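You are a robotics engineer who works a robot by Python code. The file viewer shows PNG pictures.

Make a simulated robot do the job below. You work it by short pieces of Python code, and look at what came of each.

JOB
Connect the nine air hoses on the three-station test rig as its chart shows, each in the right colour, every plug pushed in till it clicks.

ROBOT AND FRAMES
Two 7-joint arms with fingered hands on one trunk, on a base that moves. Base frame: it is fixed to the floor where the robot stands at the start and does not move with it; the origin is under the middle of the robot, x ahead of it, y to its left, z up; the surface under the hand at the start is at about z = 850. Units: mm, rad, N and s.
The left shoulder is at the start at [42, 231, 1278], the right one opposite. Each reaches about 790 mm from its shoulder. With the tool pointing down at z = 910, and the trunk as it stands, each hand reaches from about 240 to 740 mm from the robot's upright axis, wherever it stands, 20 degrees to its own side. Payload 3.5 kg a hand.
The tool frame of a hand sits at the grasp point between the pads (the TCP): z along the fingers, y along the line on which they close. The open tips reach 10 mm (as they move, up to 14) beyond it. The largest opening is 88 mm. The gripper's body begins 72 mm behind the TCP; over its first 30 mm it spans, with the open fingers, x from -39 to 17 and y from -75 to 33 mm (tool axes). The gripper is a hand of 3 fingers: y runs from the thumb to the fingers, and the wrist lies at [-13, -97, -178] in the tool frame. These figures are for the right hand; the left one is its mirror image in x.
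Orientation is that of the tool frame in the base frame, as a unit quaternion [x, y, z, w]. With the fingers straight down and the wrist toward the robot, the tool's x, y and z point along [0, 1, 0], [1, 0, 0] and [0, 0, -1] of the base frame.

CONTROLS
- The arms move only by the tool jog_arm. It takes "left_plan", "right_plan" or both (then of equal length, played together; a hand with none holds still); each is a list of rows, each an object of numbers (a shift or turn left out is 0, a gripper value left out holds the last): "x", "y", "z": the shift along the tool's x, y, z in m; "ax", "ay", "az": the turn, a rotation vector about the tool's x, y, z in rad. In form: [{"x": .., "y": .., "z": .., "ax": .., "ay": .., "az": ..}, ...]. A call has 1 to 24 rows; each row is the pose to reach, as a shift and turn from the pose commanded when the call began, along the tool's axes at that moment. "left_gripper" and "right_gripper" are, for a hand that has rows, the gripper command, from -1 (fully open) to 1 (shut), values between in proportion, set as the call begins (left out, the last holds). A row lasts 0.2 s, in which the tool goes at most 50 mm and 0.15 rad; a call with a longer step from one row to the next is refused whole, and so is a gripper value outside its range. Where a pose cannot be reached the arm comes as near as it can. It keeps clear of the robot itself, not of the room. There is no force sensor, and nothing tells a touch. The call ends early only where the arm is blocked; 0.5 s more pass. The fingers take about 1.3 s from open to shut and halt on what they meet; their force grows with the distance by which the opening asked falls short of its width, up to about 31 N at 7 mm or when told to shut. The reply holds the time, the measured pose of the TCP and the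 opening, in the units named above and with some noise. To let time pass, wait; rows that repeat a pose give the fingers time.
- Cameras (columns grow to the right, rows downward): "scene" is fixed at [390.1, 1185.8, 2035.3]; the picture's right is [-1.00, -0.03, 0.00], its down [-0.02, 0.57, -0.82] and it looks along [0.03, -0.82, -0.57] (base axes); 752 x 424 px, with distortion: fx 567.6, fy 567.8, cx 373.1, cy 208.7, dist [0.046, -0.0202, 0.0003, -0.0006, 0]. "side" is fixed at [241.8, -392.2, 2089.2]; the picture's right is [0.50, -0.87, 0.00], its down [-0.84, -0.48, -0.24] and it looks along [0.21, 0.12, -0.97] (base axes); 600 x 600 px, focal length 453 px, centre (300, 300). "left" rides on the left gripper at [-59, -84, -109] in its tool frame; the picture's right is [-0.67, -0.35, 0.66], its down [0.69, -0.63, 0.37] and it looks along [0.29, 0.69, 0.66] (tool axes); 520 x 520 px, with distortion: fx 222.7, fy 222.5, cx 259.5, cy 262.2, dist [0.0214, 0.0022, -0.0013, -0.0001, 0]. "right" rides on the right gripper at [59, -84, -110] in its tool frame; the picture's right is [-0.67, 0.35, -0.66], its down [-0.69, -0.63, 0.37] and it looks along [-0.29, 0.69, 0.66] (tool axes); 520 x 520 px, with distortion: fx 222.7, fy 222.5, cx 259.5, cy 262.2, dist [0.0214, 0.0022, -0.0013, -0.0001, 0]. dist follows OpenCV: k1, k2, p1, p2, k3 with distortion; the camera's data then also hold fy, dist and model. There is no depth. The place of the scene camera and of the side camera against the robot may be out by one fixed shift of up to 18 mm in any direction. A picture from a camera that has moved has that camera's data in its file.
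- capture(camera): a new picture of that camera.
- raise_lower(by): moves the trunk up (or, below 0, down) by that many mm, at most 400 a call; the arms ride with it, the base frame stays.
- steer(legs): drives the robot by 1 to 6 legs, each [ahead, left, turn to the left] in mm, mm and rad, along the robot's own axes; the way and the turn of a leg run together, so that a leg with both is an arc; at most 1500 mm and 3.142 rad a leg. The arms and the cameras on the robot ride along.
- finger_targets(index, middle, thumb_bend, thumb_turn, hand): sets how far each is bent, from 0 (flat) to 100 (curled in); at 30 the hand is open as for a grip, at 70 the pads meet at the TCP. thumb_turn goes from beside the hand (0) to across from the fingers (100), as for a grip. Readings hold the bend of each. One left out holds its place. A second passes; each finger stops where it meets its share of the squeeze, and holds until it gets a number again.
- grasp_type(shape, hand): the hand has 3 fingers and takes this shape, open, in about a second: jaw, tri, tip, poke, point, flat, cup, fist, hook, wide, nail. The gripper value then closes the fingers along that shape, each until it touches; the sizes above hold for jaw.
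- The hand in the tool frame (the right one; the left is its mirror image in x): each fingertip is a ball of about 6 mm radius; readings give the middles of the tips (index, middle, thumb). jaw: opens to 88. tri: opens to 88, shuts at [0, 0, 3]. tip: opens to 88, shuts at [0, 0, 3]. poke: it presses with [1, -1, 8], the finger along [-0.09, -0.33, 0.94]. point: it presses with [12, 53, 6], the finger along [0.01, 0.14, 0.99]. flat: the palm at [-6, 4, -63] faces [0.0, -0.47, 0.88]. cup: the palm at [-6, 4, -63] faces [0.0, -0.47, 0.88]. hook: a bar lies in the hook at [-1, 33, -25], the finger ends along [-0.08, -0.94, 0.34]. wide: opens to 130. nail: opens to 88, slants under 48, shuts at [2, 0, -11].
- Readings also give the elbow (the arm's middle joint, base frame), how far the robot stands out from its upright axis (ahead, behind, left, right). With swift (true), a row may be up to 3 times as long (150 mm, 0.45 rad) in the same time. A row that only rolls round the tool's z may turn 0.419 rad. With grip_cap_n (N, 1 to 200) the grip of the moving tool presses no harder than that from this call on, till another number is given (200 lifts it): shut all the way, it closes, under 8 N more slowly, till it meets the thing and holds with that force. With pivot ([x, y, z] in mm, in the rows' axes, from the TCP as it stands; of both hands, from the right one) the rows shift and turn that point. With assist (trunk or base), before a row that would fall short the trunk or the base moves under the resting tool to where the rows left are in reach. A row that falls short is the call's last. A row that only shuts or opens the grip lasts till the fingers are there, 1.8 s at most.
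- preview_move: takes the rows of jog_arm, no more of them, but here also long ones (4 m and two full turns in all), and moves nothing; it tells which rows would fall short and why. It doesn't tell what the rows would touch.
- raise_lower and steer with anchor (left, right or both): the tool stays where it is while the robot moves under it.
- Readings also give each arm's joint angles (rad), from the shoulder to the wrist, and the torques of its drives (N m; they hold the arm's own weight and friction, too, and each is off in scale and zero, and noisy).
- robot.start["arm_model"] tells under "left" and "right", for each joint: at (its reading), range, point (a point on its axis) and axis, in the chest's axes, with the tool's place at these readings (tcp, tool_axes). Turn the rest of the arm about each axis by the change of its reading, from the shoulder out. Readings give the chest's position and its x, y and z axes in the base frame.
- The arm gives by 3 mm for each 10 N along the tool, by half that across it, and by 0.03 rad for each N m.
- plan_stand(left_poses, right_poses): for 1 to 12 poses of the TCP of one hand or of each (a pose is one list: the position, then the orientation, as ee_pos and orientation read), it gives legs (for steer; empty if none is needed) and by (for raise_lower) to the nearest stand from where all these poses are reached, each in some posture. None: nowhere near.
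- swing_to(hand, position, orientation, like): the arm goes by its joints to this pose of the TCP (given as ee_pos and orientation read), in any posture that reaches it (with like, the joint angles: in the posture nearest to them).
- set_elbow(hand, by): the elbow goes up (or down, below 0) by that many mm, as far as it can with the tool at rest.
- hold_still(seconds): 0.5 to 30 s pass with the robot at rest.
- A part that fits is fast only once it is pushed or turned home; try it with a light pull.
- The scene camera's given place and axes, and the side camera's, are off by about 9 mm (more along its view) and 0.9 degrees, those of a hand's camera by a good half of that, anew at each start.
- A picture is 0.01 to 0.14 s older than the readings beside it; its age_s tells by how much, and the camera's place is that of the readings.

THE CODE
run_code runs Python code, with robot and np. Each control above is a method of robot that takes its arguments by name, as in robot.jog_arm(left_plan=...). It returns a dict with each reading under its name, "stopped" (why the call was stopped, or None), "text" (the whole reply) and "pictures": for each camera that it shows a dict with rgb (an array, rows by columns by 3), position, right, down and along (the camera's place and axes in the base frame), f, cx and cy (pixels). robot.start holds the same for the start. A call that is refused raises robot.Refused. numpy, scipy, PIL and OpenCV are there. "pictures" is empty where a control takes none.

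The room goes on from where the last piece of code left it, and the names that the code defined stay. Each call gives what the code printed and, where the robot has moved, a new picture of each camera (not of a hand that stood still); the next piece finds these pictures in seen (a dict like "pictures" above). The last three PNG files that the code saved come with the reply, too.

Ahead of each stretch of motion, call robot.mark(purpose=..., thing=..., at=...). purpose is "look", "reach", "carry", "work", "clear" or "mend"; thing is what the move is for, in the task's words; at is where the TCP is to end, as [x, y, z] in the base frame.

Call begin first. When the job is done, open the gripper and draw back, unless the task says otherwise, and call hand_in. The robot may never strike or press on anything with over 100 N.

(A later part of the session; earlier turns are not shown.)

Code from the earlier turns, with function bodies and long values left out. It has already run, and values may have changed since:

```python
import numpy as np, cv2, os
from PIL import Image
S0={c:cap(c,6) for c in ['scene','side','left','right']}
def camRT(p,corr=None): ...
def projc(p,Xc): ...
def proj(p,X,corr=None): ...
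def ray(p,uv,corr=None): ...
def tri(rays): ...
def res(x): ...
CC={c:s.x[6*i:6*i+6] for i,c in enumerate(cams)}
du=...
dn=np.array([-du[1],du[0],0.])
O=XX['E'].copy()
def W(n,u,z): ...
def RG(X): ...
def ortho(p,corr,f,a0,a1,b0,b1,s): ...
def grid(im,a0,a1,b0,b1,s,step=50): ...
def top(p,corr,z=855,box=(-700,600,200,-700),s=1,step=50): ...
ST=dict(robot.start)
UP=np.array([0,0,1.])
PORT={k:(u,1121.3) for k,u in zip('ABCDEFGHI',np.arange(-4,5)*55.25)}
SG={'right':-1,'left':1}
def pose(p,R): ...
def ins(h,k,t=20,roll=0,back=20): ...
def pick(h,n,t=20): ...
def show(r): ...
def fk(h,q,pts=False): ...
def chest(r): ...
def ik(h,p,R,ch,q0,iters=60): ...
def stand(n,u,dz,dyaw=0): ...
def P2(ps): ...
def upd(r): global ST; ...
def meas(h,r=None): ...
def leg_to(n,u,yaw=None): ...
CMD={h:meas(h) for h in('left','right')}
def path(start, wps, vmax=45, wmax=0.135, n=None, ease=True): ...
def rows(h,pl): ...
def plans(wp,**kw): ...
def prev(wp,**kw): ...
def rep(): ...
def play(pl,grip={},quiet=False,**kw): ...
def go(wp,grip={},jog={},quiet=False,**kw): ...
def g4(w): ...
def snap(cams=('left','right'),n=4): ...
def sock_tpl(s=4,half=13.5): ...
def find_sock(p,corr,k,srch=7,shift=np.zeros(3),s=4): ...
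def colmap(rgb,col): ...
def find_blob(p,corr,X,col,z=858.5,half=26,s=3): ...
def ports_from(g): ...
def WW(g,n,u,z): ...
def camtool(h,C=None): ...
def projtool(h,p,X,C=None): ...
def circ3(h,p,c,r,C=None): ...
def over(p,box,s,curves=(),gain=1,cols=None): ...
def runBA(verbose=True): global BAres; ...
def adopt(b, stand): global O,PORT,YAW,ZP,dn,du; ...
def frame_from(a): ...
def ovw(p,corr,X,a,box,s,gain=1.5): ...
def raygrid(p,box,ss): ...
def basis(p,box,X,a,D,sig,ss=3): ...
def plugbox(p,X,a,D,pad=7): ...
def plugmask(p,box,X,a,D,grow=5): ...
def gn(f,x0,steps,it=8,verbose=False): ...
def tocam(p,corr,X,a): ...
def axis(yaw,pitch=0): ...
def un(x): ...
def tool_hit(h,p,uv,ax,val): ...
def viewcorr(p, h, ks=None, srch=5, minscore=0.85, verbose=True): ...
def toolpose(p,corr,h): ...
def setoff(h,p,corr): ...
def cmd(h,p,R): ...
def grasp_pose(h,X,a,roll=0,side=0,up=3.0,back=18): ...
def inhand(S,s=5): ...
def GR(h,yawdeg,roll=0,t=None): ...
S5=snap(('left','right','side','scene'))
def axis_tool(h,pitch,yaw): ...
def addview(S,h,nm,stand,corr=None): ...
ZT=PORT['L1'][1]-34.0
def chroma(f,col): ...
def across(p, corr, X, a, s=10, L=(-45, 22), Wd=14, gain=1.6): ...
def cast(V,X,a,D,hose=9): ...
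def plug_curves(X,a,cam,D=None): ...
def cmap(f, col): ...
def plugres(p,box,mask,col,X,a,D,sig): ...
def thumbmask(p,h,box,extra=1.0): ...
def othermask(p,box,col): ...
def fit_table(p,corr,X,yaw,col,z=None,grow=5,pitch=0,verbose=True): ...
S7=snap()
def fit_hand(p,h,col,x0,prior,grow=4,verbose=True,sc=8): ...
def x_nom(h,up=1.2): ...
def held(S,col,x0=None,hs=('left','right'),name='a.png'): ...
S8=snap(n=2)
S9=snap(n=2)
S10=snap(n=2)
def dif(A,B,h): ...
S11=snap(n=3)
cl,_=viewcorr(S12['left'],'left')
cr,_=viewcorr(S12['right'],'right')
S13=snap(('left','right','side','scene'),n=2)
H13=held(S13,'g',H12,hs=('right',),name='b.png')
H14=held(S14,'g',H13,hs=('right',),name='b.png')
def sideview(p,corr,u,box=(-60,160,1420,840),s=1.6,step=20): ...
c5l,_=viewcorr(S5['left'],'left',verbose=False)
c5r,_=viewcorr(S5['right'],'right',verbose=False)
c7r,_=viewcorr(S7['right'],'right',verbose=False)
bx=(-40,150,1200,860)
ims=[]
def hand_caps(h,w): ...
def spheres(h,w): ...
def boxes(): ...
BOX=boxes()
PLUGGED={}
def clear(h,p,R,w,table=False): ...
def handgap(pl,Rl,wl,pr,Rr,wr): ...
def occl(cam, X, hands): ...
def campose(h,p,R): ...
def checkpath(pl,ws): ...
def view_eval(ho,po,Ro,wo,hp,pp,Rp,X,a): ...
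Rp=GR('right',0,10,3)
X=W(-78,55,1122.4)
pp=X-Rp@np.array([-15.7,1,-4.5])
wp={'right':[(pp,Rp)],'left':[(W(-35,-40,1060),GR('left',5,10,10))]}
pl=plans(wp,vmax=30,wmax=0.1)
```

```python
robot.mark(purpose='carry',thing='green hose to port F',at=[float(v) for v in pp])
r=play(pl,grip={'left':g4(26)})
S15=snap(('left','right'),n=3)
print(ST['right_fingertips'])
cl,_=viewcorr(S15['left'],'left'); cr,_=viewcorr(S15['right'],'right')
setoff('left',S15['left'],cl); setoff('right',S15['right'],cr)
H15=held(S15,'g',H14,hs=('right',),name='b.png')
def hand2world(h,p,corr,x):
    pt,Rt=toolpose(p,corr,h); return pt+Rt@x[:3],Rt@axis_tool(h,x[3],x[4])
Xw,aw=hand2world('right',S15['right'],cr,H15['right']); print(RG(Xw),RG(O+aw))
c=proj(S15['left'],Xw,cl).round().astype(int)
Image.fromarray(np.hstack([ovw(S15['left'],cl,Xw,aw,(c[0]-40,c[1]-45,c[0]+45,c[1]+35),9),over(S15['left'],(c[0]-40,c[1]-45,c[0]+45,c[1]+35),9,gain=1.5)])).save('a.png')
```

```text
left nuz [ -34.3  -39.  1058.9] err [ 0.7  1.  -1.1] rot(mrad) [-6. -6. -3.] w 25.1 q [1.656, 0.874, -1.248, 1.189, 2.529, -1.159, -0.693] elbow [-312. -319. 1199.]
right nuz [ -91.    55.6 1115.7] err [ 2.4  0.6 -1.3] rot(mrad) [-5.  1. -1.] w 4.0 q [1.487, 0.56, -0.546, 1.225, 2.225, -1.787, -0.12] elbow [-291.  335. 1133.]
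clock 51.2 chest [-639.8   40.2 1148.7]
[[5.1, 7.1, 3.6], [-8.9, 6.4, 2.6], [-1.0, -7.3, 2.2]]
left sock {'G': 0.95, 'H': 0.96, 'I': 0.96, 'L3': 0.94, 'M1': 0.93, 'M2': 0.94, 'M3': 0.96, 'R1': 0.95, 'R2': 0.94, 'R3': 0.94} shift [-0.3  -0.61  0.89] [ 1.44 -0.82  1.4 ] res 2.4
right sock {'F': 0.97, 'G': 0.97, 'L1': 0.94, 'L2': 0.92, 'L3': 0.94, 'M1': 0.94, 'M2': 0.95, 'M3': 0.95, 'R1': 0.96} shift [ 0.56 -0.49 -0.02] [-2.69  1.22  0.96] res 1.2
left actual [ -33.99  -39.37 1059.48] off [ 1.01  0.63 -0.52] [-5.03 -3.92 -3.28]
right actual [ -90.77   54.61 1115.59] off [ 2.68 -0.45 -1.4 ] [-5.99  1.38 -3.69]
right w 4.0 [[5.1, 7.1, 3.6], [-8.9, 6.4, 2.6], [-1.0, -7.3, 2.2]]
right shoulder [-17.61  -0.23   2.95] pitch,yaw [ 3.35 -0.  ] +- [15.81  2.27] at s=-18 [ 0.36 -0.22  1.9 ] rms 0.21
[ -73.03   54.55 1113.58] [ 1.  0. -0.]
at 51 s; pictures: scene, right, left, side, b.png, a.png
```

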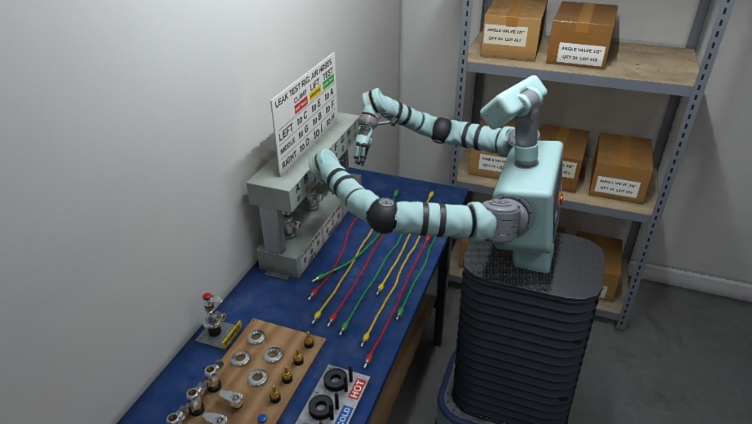

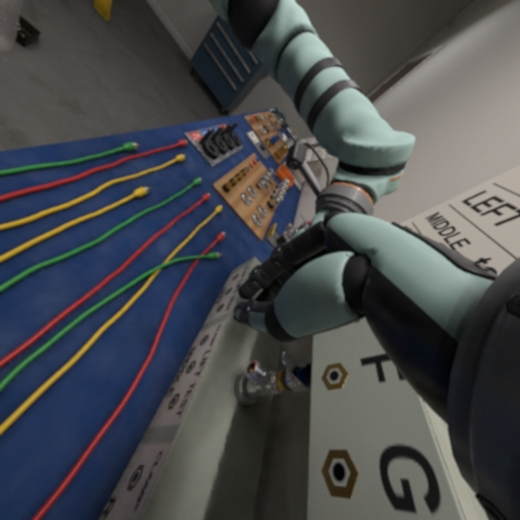

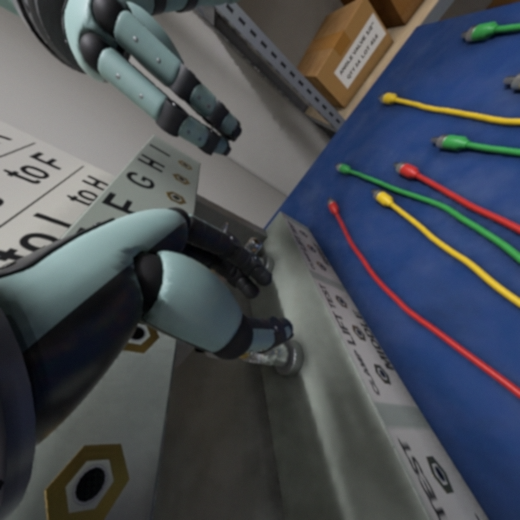

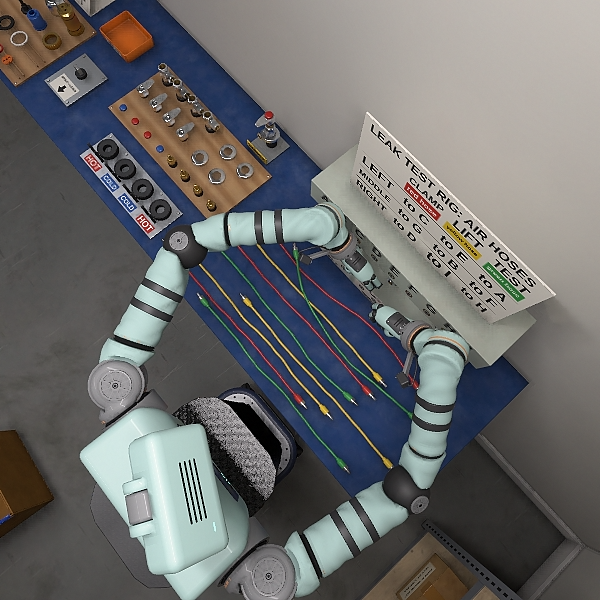

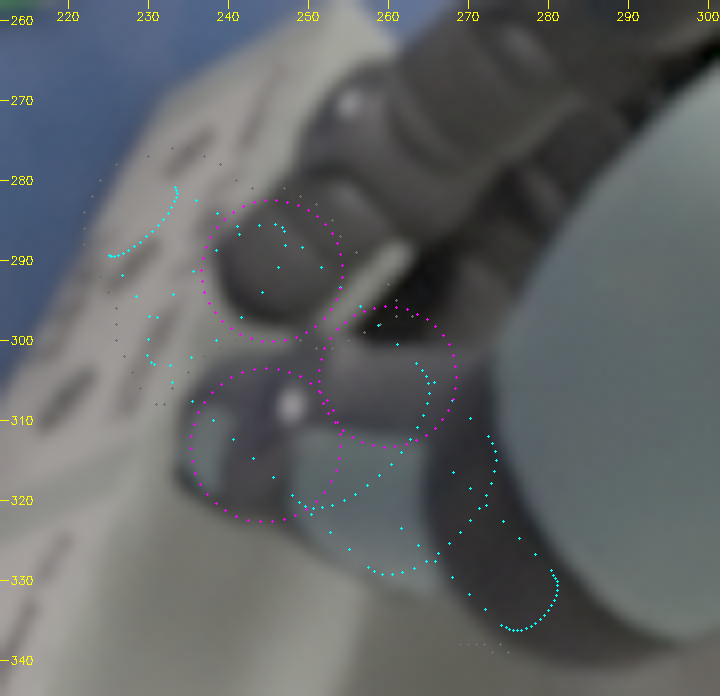

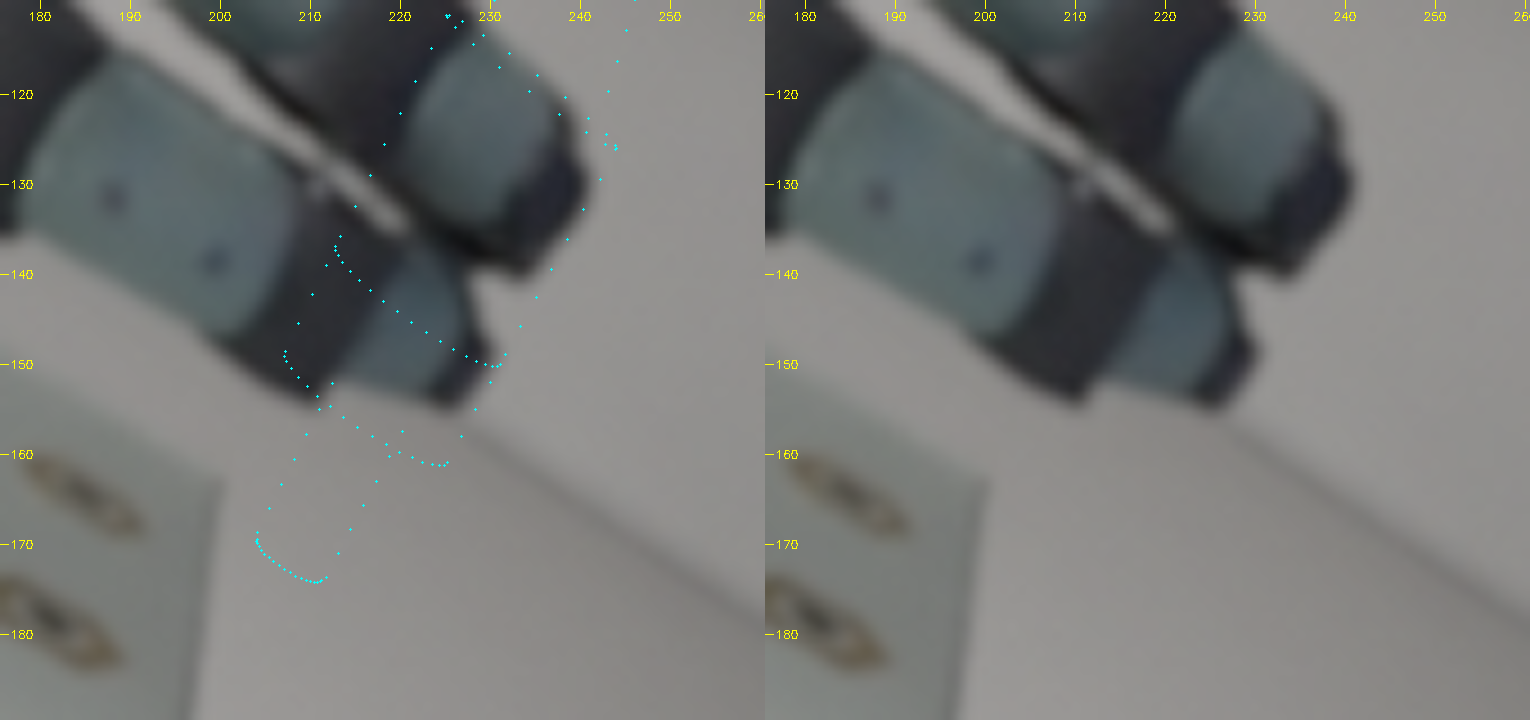

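```python
from scipy.interpolate import CubicSpline
from scipy import ndimage as ndi
def ridge(p,col):
    m=colmap(p['rgbf'],col)>0.07
    d=ndi.distance_transform_edt(m)-ndi.distance_transform_edt(~m); return cv2.GaussianBlur(d.astype(np.float32),(0,0),0.8)
def samp(im,uv): return ndi.map_coordinates(im,[uv[:,1],uv[:,0]],order=1,mode='nearest')
c13l,_=viewcorr(S13['left'],'left',verbose=False); c13r,_=viewcorr(S13['right'],'right',verbose=False)
# hand-marked centre lines (pixels)
Lc=np.array([(281,38),(295,26),(320,12),(350,3),(390,1),(440,5),(480,15),(505,28),(519,45)],float)
Rc=np.array([(233,281),(220,266),(190,240),(160,218),(120,192),(80,168),(45,150),(22,137),(10,126)],float)
Sc=np.array([(383,358.5),(370,362),(355,366),(340,369),(325,370),(315,367),(306,360),(300,350),(296,338)],float)
def curve(P,n=200):
    s=np.r_[0,np.cumsum(np.linalg.norm(np.diff(P,axis=0),axis=1))]; return CubicSpline(s,P)(np.linspace(0,s[-1],n))
def snapc(p,P,col='g'):
    C=curve(P,40); T=np.gradient(C,axis=0); N=np.c_[-T[:,1],T[:,0]]; N/=np.linalg.norm(N,axis=1,keepdims=True); cm=np.maximum(colmap(p['rgbf'],col),0); out=[]
    for c,n in zip(C,N):
        t=np.linspace(-7,7,57); w=samp(cm,c+np.outer(t,n))**2; out.append(c+n*(w@t)/(w.sum()+1e-9))
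    return np.array(out)
Rs=snapc(S13['right'],Rc); Ss=snapc(S13['side'],Sc); Ls=snapc(S13['left'],Lc)
pts=[]
Sd=curve(Ss,400); ts,vs=ray(S13['side'],Sd,CC['side'])
for uv in Rs:
    t,v=ray(S13['right'],uv,c13r); nn=np.cross(vs,v); d=np.abs(nn@(ts-t))/np.linalg.norm(nn,axis=1); i=d.argmin()
    pts.append(np.r_[RG(tri([(t,v),(ts,vs[i])])),d[i]])
pts=np.array(pts); print(pts[::2].round(1))
Xw,aw=hand2world('right',S13['right'],c13r,H13['right']); print(RG(Xw-36*aw),RG(O+aw))
Image.fromarray(top(snap(('side',),2)['side'],CC['side'],859,(-550,450,20,-400),1.4)).save('a.png')
```

```text
[[-115.5  126.2 1008.9    0. ]
 [-123.4  122.1 1007.8    0.1]
 [-131.1  118.2 1006.5    0.2]
 [-138.3  114.6 1004.7    0.1]
 [-145.4  111.4 1002.9    0.1]
 [-152.8  108.9 1002.5    0. ]
 [-157.2  101.9  995.     0.1]
 [-164.3  100.1  993.7    0.3]
 [-170.5   97.3  990.7    0.1]
 [-176.6   94.6  987.4    0. ]
 [-182.4   91.4  983.3    0.1]
 [-188.2   88.3  979.     0. ]
 [-194.    84.2  973.6    0.1]
 [-199.8   80.   968.     0.3]
 [-205.5   76.2  962.9    0. ]
 [-211.4   71.9  956.7    0. ]
 [-230.5  -36.9  816.8    0.2]
 [-223.7   62.7  942.9    0.1]
 [-240.9    5.3  869.8    0. ]
 [-242.1   28.5  901.2    0. ]]
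[-113.97  124.64 1007.3 ] [0.81 0.51 0.3 ]
at 51 s; pictures: a.png
```

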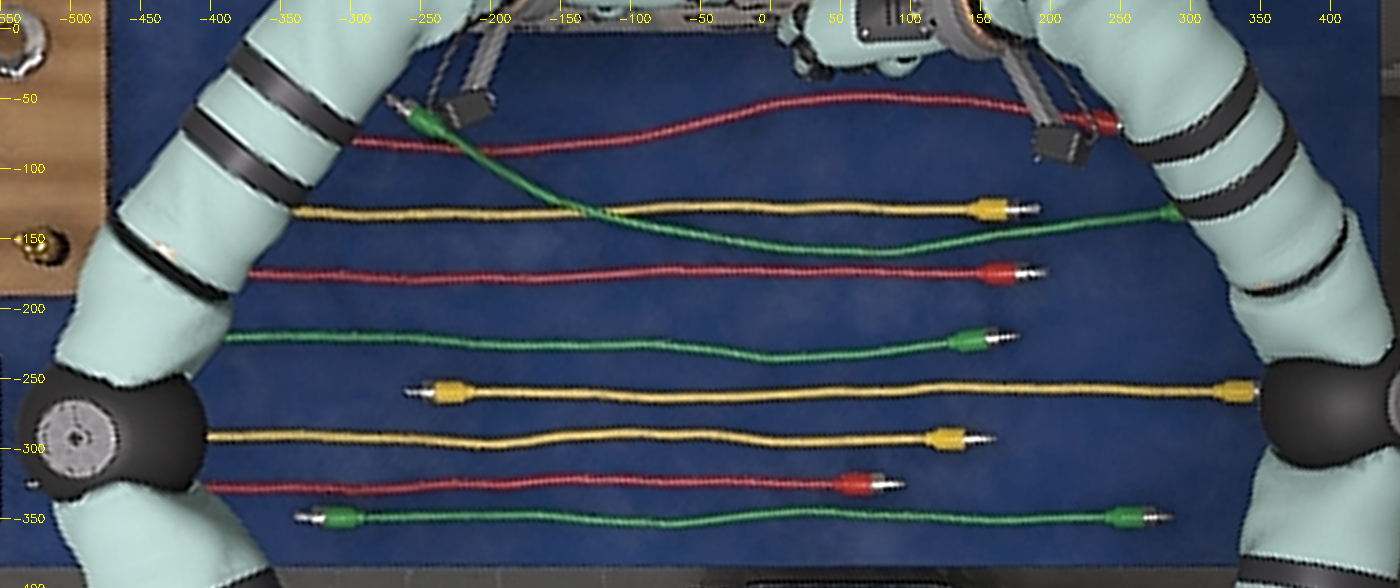

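```python
Sd=snap(('side',),3)['side']
PLl=fit_table(Sd,CC['side'],W(-57,-260,0),np.radians(57),'g',grow=2)
TILT=12
gl=grasp_pose('left',PLl[0],PLl[1])
wp={'left':[(W(-75,-130,1000),GR('left',28,5,11)),(gl[0]+UP*45-PLl[1]*4,gl[1])]}
pl=plans(wp,vmax=40,wmax=0.12); checkpath(pl,{'left':26,'right':10})
robot.mark(purpose='mend',thing='green hose (dropped; left plug)',at=[float(v) for v in gl[0]])
r=play(pl)
def look_table(h,X,yaw,col,**kw):
    p=snap((h,),3)[h]; c,_=viewcorr(p,h); setoff(h,p,c); f=fit_table(p,c,X,yaw,col,**kw); n,u,_=RG(f[0])
    t=top(p,c,ZT+5,(u-70,u+70,n+56,n-56),5,10); return f,p,c,np.hstack([f[2],t[:560]])
def yaw_of(a): return np.arctan2(-a@du,a@dn)
PLl,pL,cl,im=look_table('left',PLl[0],yaw_of(PLl[1]),'g'); Image.fromarray(im).save('a.png')
```

```text
plug [ -60.43 -263.13] yaw deg 62.0 rms 2.11
left least clearance ((26.8, 'beam', 'f'), 0) of 10
hand gap 66.7
left nuz [ -70.8 -242.   907.2] err [-0.   1.7 -0.6] rot(mrad) [-3. -1. -6.] w 25.1 q [1.59, 1.295, -1.709, 1.745, 1.306, -0.703, 0.737] elbow [-385. -420. 1201.]
right nuz [ -91.    55.2 1115.5] err [ 2.5  0.1 -1.5] rot(mrad) [-7.  1. -3.] w 4.3 q [1.491, 0.562, -0.546, 1.223, 2.227, -1.787, -0.119] elbow [-291.  335. 1133.]
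clock 54.4 chest [-640.4   38.9 1147.7]
left sock {'L2': 0.95, 'L3': 0.95, 'M1': 0.95} shift [-0.05  0.01 -0.04] [-0.    0.06  0.55] res 0.2
left actual [ -71.3  -242.56  906.66] off [-0.53  1.15 -1.16] [-1.86 -1.72 -3.53]
plug [ -57.92 -261.14] yaw deg 58.7 rms 1.18
at 54 s; pictures: scene, left, side, a.png
```

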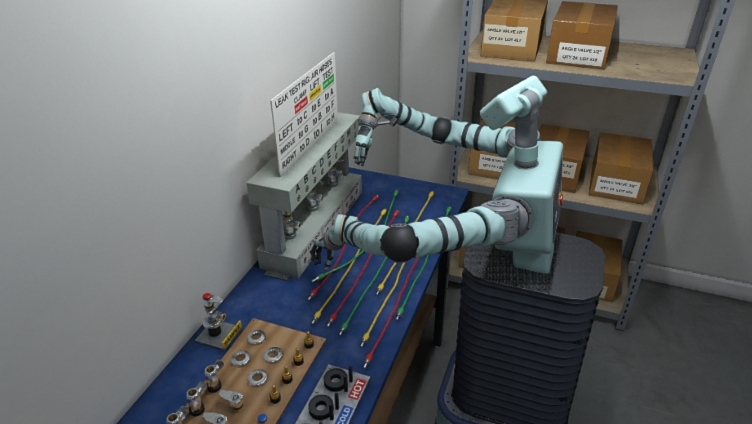

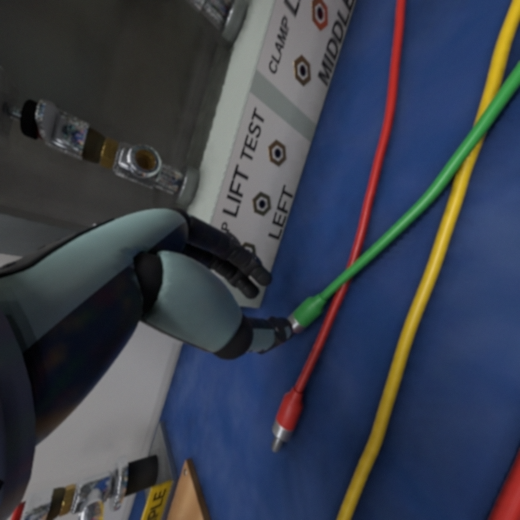

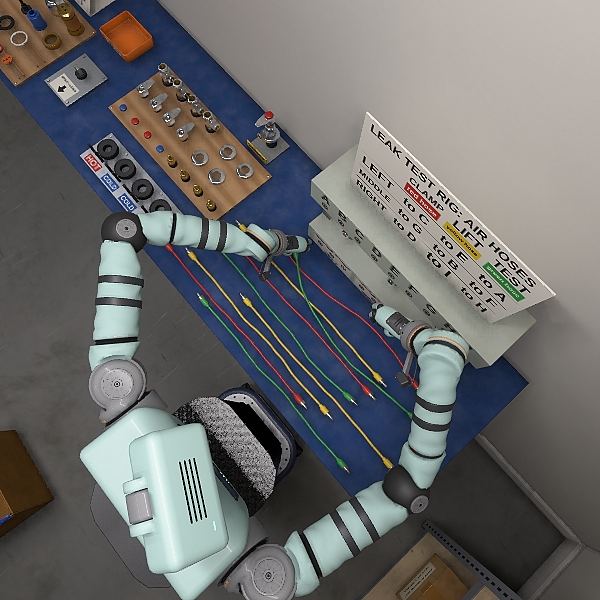

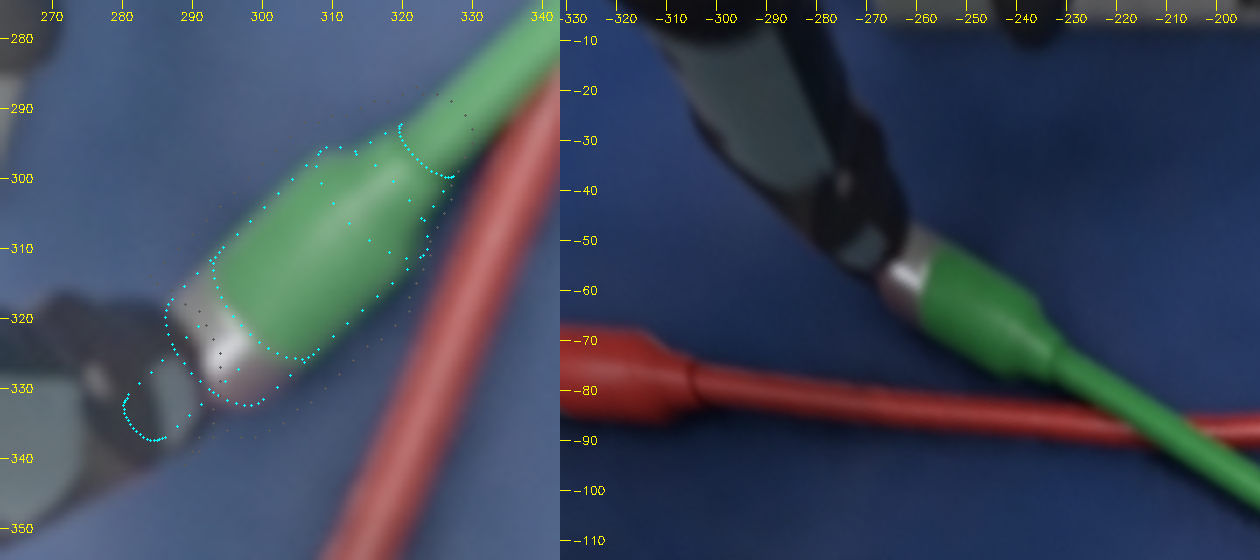

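```python
gl=grasp_pose('left',PLl[0],PLl[1],0,3,-0.4,18)
wp={'left':[cmd('left',gl[0]+UP*20,gl[1]),cmd('left',*gl)]}
checkpath(plans(wp,vmax=10),{'left':21,'right':10})
robot.mark(purpose='mend',thing='green hose (dropped; left plug)',at=[float(v) for v in gl[0]])
r=go(wp,grip={'left':g4(20.5)},vmax=10); print(ST['left_fingertips'],RG(gl[0]))
def ontable(h,col,name='a.png'):
    p=snap((h,),3)[h]; c,_=viewcorr(p,h); setoff(h,p,c); p_,R_=toolpose(p,c,h)
    pr=lambda x:[((p_+R_@(x[:3]-10*axis_tool(h,x[3],x[4])))[2]-ZT-7.5)/0.3,(R_@axis_tool(h,x[3],x[4]))[2]/0.03,x[4]/0.08]
    x,im=fit_hand(p,h,col,x_nom(h),pr); Image.fromarray(im).save(name); return x,p
x,pA=ontable('left','g')
```

```text
left least clearance ((31.1, 'base', 'f'), 3) of 7
hand gap 266.9
left nuz [ -65.  -241.9  862.7] err [-0.9  3.5  2.1] rot(mrad) [-3. -7.  3.] w 22.3 q [1.494, 1.222, -1.705, 1.642, 1.25, -0.6, 0.654] elbow [-373. -411. 1176.]
right nuz [ -91.4   54.6 1116.3] err [ 2.1 -0.5 -0.7] rot(mrad) [-5.  1. -1.] w 4.3 q [1.489, 0.56, -0.546, 1.218, 2.227, -1.789, -0.122] elbow [-288.  336. 1135.]
clock 56.2 chest [-640.7   40.8 1147. ]
[[-5.4, 16.1, 2.9], [8.6, 16.1, 3.4], [1.6, -17.1, 2.4]] [ -64.7  -244.2   859.42]
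left sock {'L2': 0.96, 'L3': 0.97, 'M1': 0.96} shift [ 0.35 -1.31  0.49] [-0.66 -0.74 -0.52] res 0.1
left actual [ -64.64 -242.93  862.99] off [-0.47  2.43  2.41] [-1.05 -5.83  3.08]
left shoulder [18.72 -4.52  6.9 ] pitch,yaw [ 9.62 -2.32] +- [1.03 0.82] at s=-18 [ 0.99 -3.79  3.89] rms 0.59
at 56 s; pictures: scene, left, side, a.png
```

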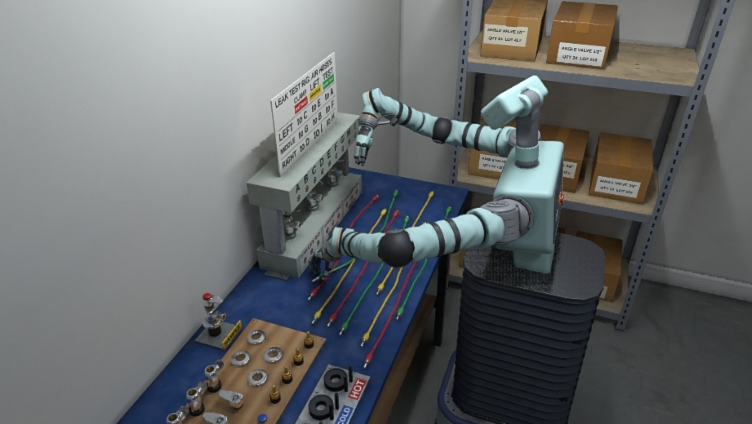

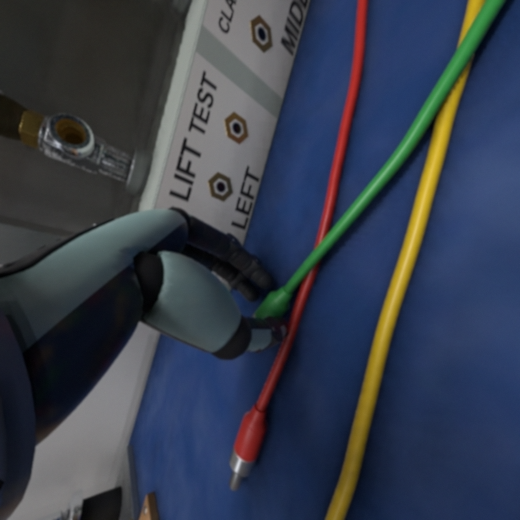

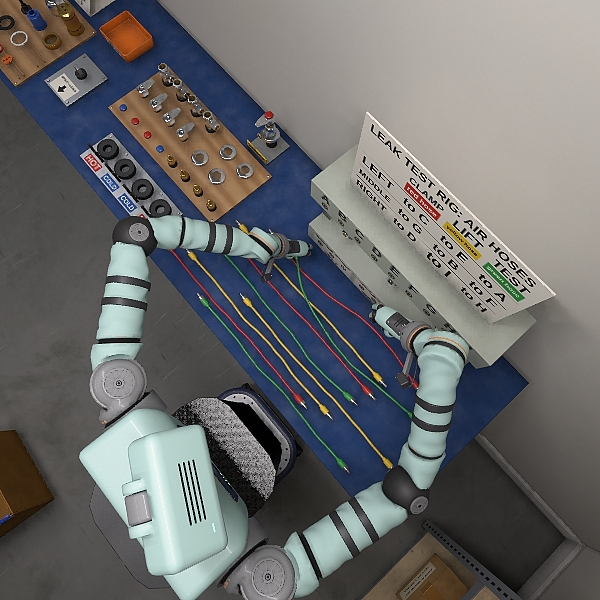

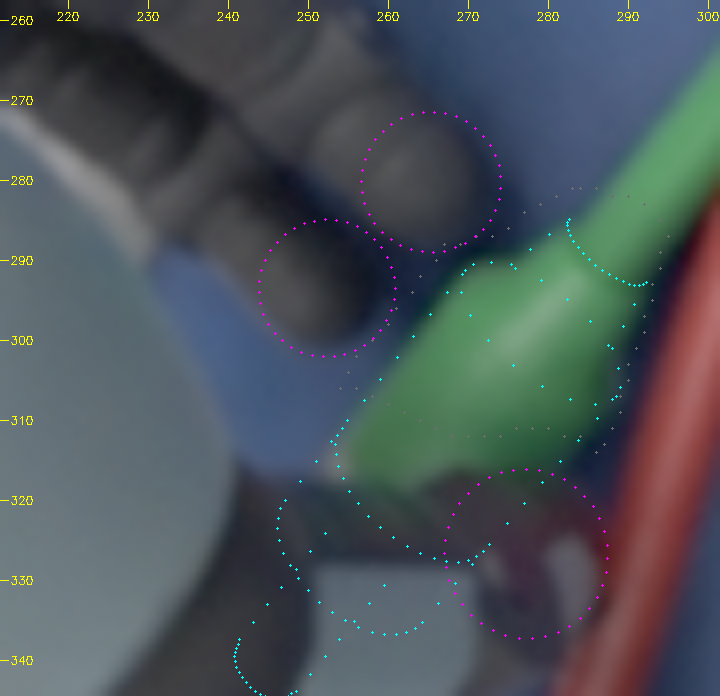

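```python
p0,R0=CMD['left']
r=play({'left':[(p0+R0[:,1]*1.0+UP*1.5,R0),(p0+R0[:,1]*2+UP*1.0,R0),(p0+R0[:,1]*2,R0)]},grip={'left':g4(17)}); print(ST['left_fingertips'])
x,pA=ontable('left','g')
```

```text
left nuz [ -63.6 -241.1  862.9] err [-1.1  3.2  2.3] rot(mrad) [-2. -9.  4.] w 18.0 q [1.499, 1.215, -1.705, 1.634, 1.264, -0.604, 0.648] elbow [-371. -411. 1176.]
right nuz [ -91.6   54.2 1116.6] err [ 1.8 -0.8 -0.4] rot(mrad) [-7.  1. -1.] w 4.3 q [1.491, 0.56, -0.546, 1.218, 2.227, -1.789, -0.122] elbow [-288.  335. 1134.]
clock 57.3 chest [-641.1   40.4 1146.9]
[[-4.8, 14.7, 3.3], [9.2, 14.3, 2.6], [2.3, -17.5, 3.3]]
left sock {'L2': 0.96, 'L3': 0.97, 'M1': 0.96} shift [ 0.44 -0.83  0.84] [-0.11 -0.79 -0.33] res 0.2
left actual [ -63.33 -242.16  863.69] off [-0.87  2.16  3.1 ] [  0.64 -10.2    3.49]
left shoulder [18.5  -5.62  7.38] pitch,yaw [ 9.01 -2.  ] +- [1.04 0.84] at s=-18 [ 0.73 -4.99  4.56] rms 0.59
at 57 s; pictures: scene, left, side, a.png
```

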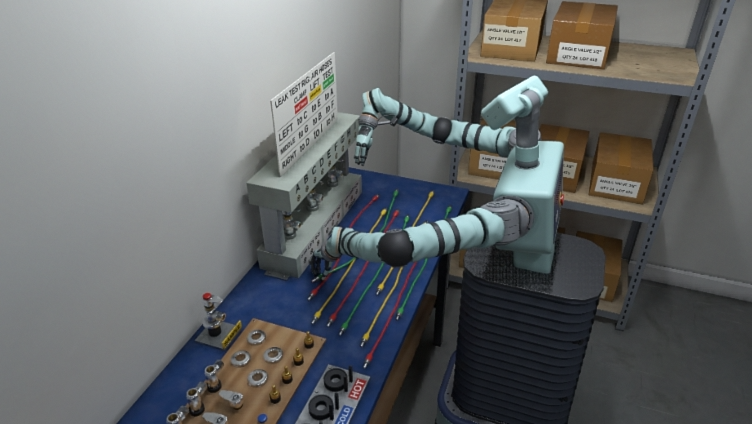

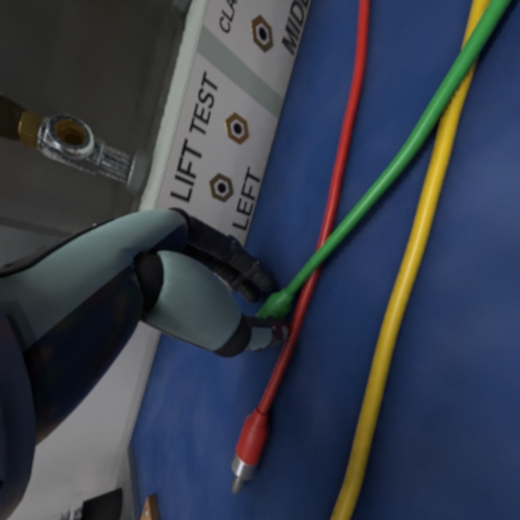

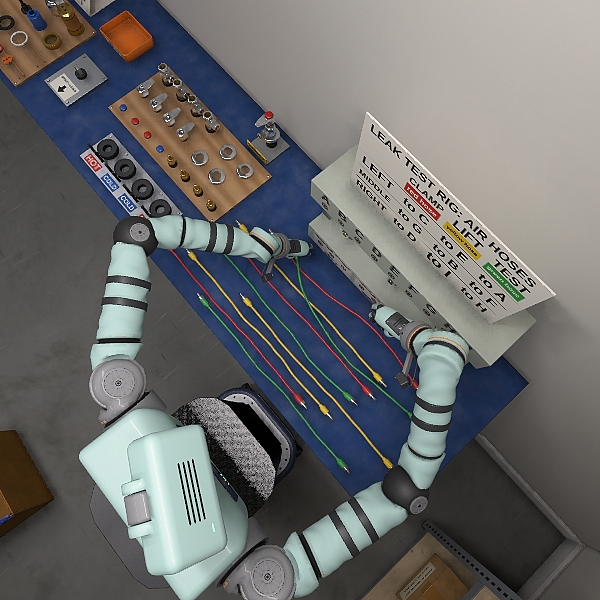

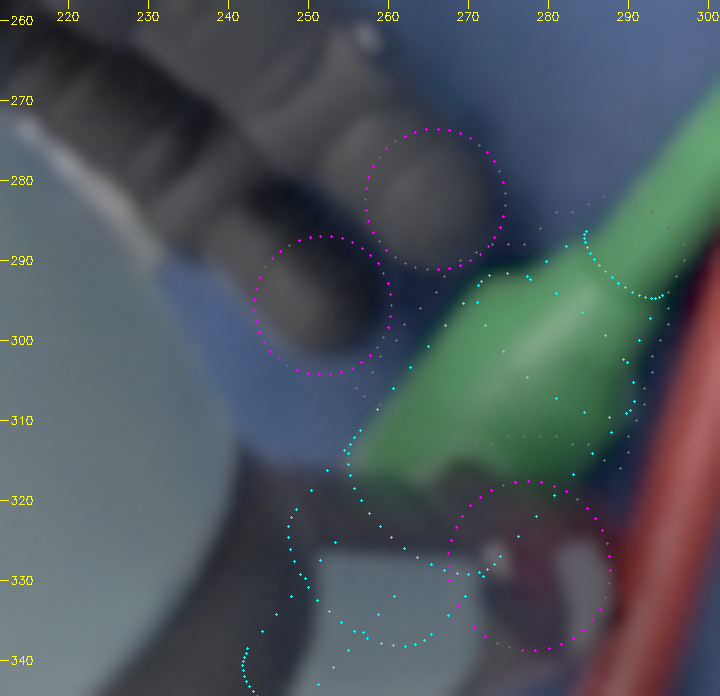

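```python
p0,R0=CMD['left']; y=R0[:,1]
r=play({'left':[(p0+UP*5,R0),(p0+UP*5.5+y*0.5,R0),(p0+UP*4.5+y*3,R0),(p0+UP*2+y*3,R0),(p0+UP*0.3+y*2.5,R0)]}); print(ST['left_fingertips'])
x,pA=ontable('left','g')
```

```text
left nuz [ -59.9 -241.8  861.1] err [0.4 1.2 0.2] rot(mrad) [-9. -4.  2.] w 17.0 q [1.491, 1.213, -1.7, 1.63, 1.25, -0.593, 0.651] elbow [-373. -410. 1177.]
right nuz [ -90.9   54.4 1116.5] err [ 2.5 -0.6 -0.5] rot(mrad) [-6. -1. -1.] w 4.3 q [1.491, 0.562, -0.546, 1.223, 2.227, -1.787, -0.119] elbow [-287.  336. 1136.]
clock 58.8 chest [-639.7   39.6 1147.2]
[[-5.4, 14.3, 2.5], [9.2, 14.3, 2.6], [0.1, -14.9, 2.9]]
left sock {'L2': 0.96, 'L3': 0.97, 'M1': 0.96} shift [ 0.86 -0.3   0.76] [-0.33 -0.91  0.84] res 0.3
left actual [ -60.55 -241.41  861.57] off [-0.23  1.62  0.68] [-5.49 -2.99  3.36]
left shoulder [17.95  1.11  5.46] pitch,yaw [10.53  2.49] +- [1.1  0.85] at s=-18 [0.27 0.33 2.17] rms 0.59
at 59 s; pictures: scene, side, a.png
```

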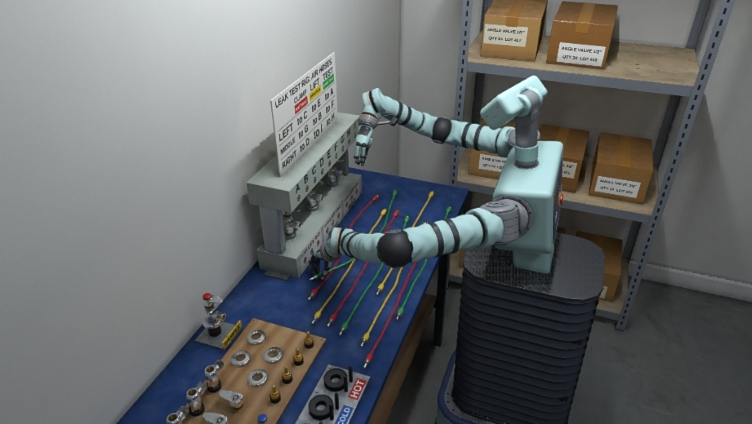

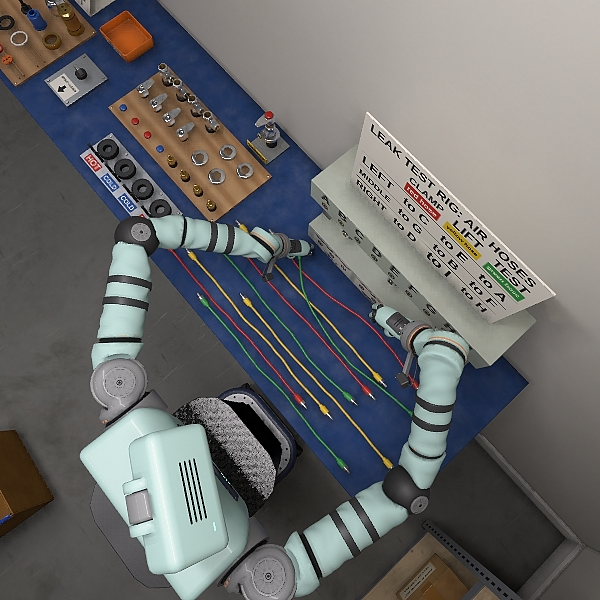

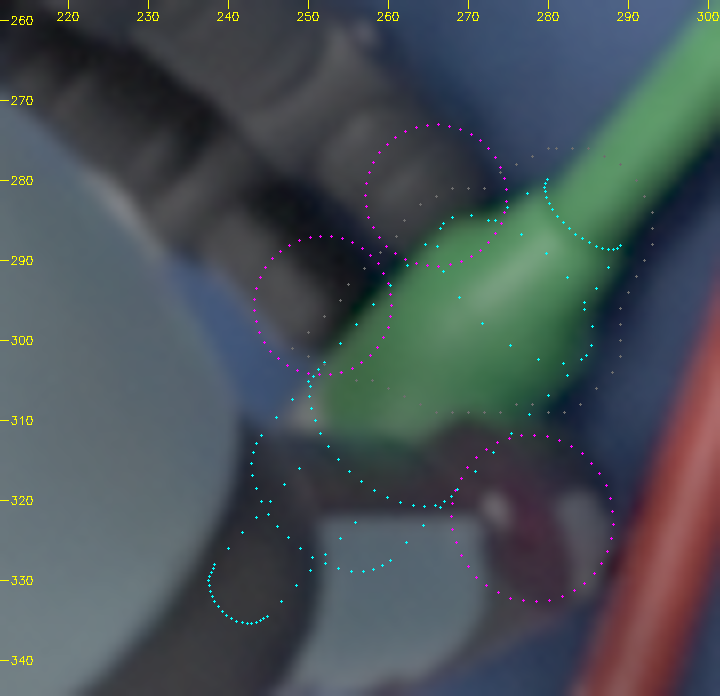

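```python
robot.mark(purpose='mend',thing='green hose (dropped; left plug)',at=[float(v) for v in CMD['left'][0]])
r=play({'left':[CMD['left']]},grip={'left':g4(3)},grip_cap_n=25,quiet=True)
TR=[]
def track(h,col,x0=None,n=2,show=6):
    p=snap((h,),n)[h]; t=np.array(p['st'][h+'_fingertips']); yc=((t[0,1]*0.65+t[1,1]*0.35)+t[2,1])/2
    pr=lambda x:[(x[1]-18*np.sin(x[4])-yc)/0.2,x[4]/0.015]
    print('t',ST['clock'],'w',ST[h+'_width'],t.tolist())
    x,im=fit_hand(p,h,col,x_nom(h) if x0 is None else x0,pr,sc=5); TR.append(dict(x=x,im=im,p=p))
    ims=[d['im'] for d in TR[-show:]]
    while len(ims)%3: ims.append(ims[0]*0)
    Image.fromarray(np.vstack([np.hstack(ims[i:i+3]) for i in range(0,len(ims),3)])).save('t.png'); return x,p
x,pA=track('left','g')
robot.mark(purpose='carry',thing='green hose to MIDDLE TEST',at=[float(v) for v in W(-45,48,886)])
r=go({'left':[(CMD['left'][0]+UP*32-dn*14+du*12,CMD['left'][1])]},vmax=10)
x,pA=track('left','g',x)
```

```text
t 59.8 w 8.6 [[-4.1, 11.2, 2.8], [10.3, 10.5, 3.9], [-1.2, -10.1, 2.3]]
left shoulder [18.99  0.08  6.52] pitch,yaw [10.53 -1.72] +- [0.84 0.67] at s=-18 [1.3  0.61 3.23] rms 0.64
left nuz [ -75.1 -228.9  890.3] err [-0.8  2.1 -2.6] rot(mrad) [-7. -6.  2.] w 8.7 q [1.545, 1.265, -1.681, 1.747, 1.265, -0.689, 0.726] elbow [-379. -418. 1193.]
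right nuz [ -91.1   54.5 1116.1] err [ 2.3 -0.6 -0.9] rot(mrad) [-6. -1. -1.] w 4.3 q [1.491, 0.562, -0.546, 1.223, 2.227, -1.787, -0.119] elbow [-287.  336. 1136.]
clock 61.5 chest [-639.4   39.1 1147.1]
t 61.5 w 8.7 [[-5.5, 10.9, 3.7], [8.9, 10.9, 2.8], [-1.2, -10.1, 2.3]]
left shoulder [18.72  0.08  8.22] pitch,yaw [13.24 -1.79] +- [0.91 0.79] at s=-18 [1.21 0.64 4.1 ] rms 0.66
at 61 s; pictures: scene, left, side, t.png
```

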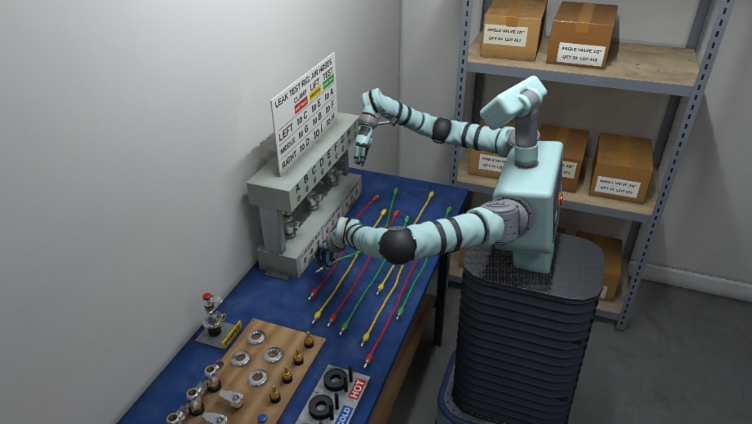

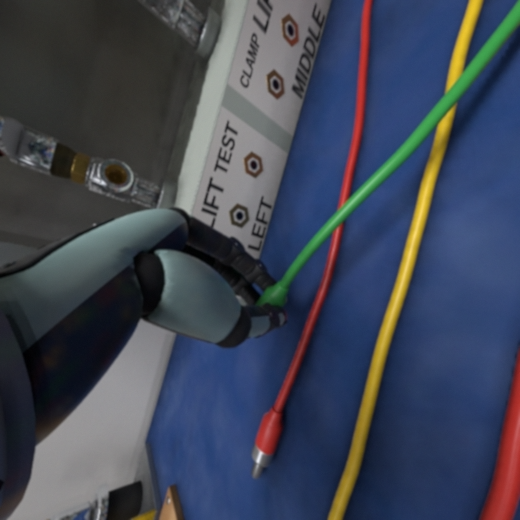

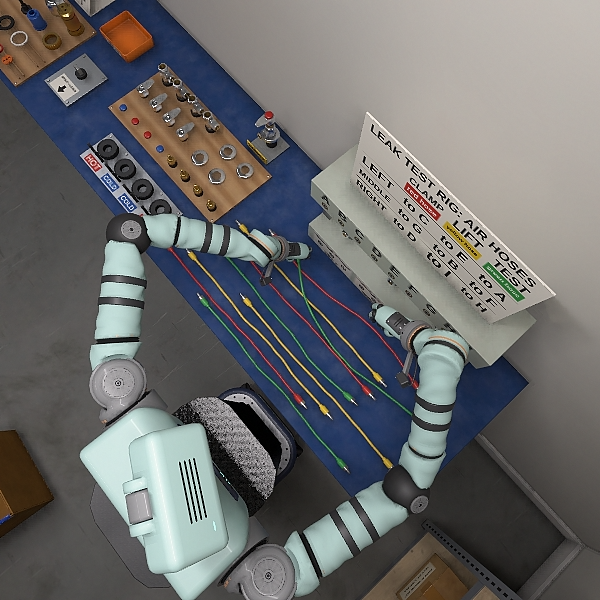

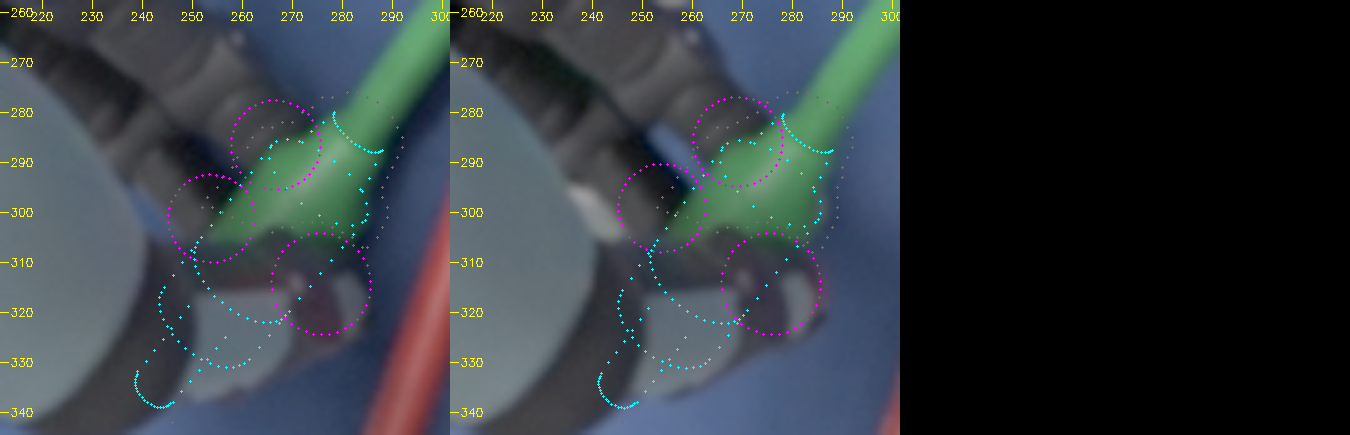

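```python
r=upd(robot.hold_still(seconds=1))
x,pA=track('left','g',x)
def shiftim(A,B,h,col='g',box=(268,272,296,300)):
    a=cmap(A['rgbf'],col)[box[1]:box[3],box[0]:box[2]].astype(np.float32); b_=cmap(B['rgbf'],col)[box[1]:box[3],box[0]:box[2]].astype(np.float32)
    Wm=np.eye(2,3,dtype=np.float32); cc,Wm=cv2.findTransformECC(a,b_,Wm,cv2.MOTION_EUCLIDEAN,(3,100,1e-6),None,1); c=np.array([14,14,1.])
    print('shift px',Wm@c-c[:2],'rot deg',np.degrees(np.arctan2(Wm[1,0],Wm[0,0])).round(2))
for i in range(1,len(TR)): shiftim(TR[i-1]['p'],TR[i]['p'],'left')
shiftim(S8['left'],S9['left'],'left');shiftim(S9['left'],S10['left'],'left');shiftim(S10['left'],S11['left'],'left')
```

```text
t 62.5 w 8.7 [[-5.5, 10.9, 3.7], [8.9, 10.9, 2.8], [-1.2, -10.1, 2.3]]
left shoulder [18.79 -0.32  7.64] pitch,yaw [12.49 -2.5 ] +- [0.83 0.73] at s=-18 [1.23 0.47 3.75] rms 0.69
shift px [-0.25  0.48] rot deg -1.72
shift px [-0.18 -0.11] rot deg -0.33
shift px [-0.73  1.3 ] rot deg 0.98
shift px [ 0.04 -0.11] rot deg -0.3
shift px [1.04 2.16] rot deg 8.15
at 62 s; pictures: scene, side, t.png
```

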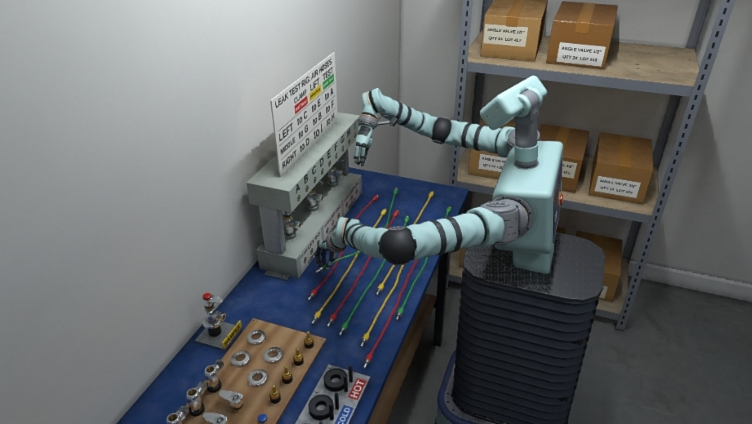

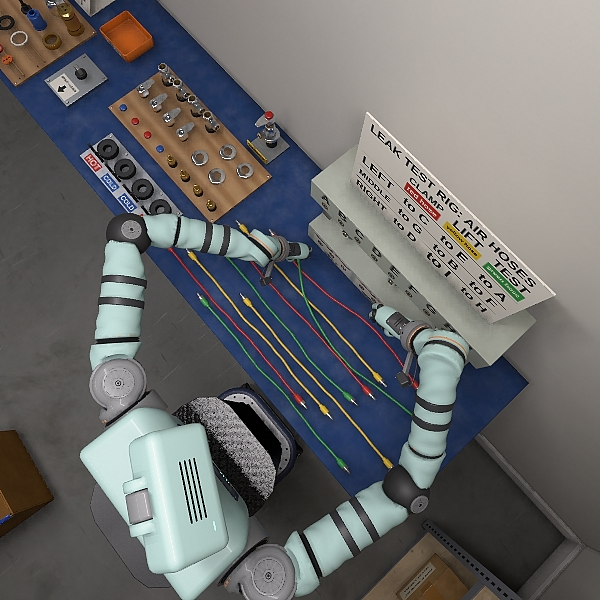

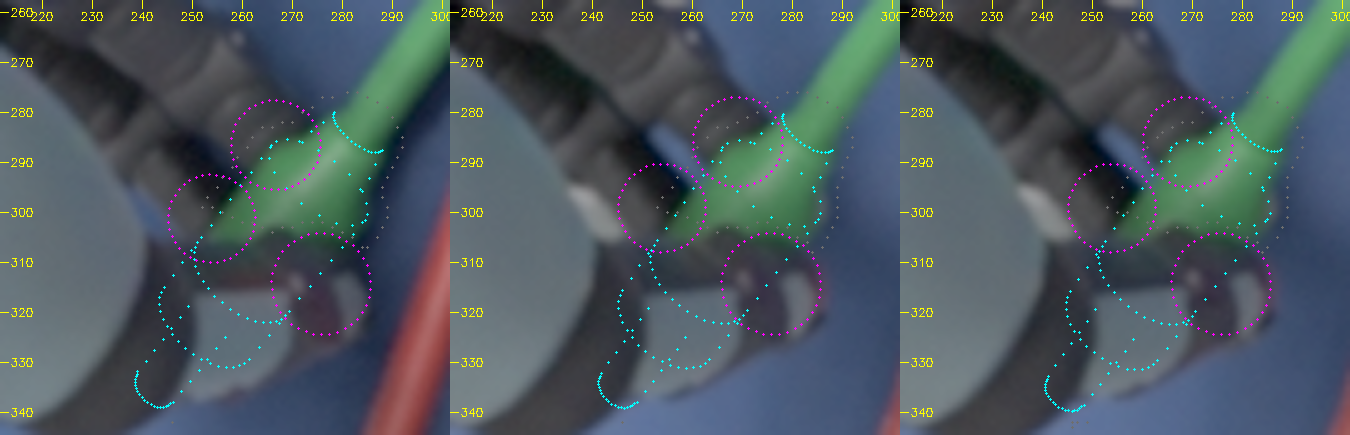

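```python
robot.mark(purpose='carry',thing='green hose to MIDDLE TEST',at=[float(v) for v in W(-90,48,888)])
wp={'left':[(W(-110,-180,896),GR('left',40,3)),(W(-125,-90,896),GR('left',18,6))]}
r=go(wp,vmax=22,wmax=0.08)
x,pA=track('left','g',x); shiftim(TR[-2]['p'],TR[-1]['p'],'left')
```

```text
left nuz [-125.4  -88.2  894.4] err [-0.4  1.8 -1.6] rot(mrad) [-5. -2.  1.] w 8.9 q [1.593, 1.136, -1.724, 1.82, 1.758, -0.377, -0.278] elbow [-353. -390. 1189.]
right nuz [ -91.1   54.9 1116. ] err [ 2.4 -0.2 -1. ] rot(mrad) [-6. -1. -1.] w 4.3 q [1.487, 0.56, -0.546, 1.223, 2.225, -1.787, -0.12] elbow [-287.  336. 1136.]
clock 65.0 chest [-639.8   40.4 1148. ]
t 65.0 w 8.9 [[-5.5, 10.9, 3.7], [8.9, 10.9, 2.8], [-1.2, -10.1, 2.3]]
left shoulder [18.56 -0.09  8.49] pitch,yaw [14.87 -2.26] +- [0.81 0.75] at s=-18 [1.18 0.62 3.88] rms 0.84
shift px [-0.9   0.16] rot deg -0.21
at 66 s; pictures: scene, left, side, t.png
```

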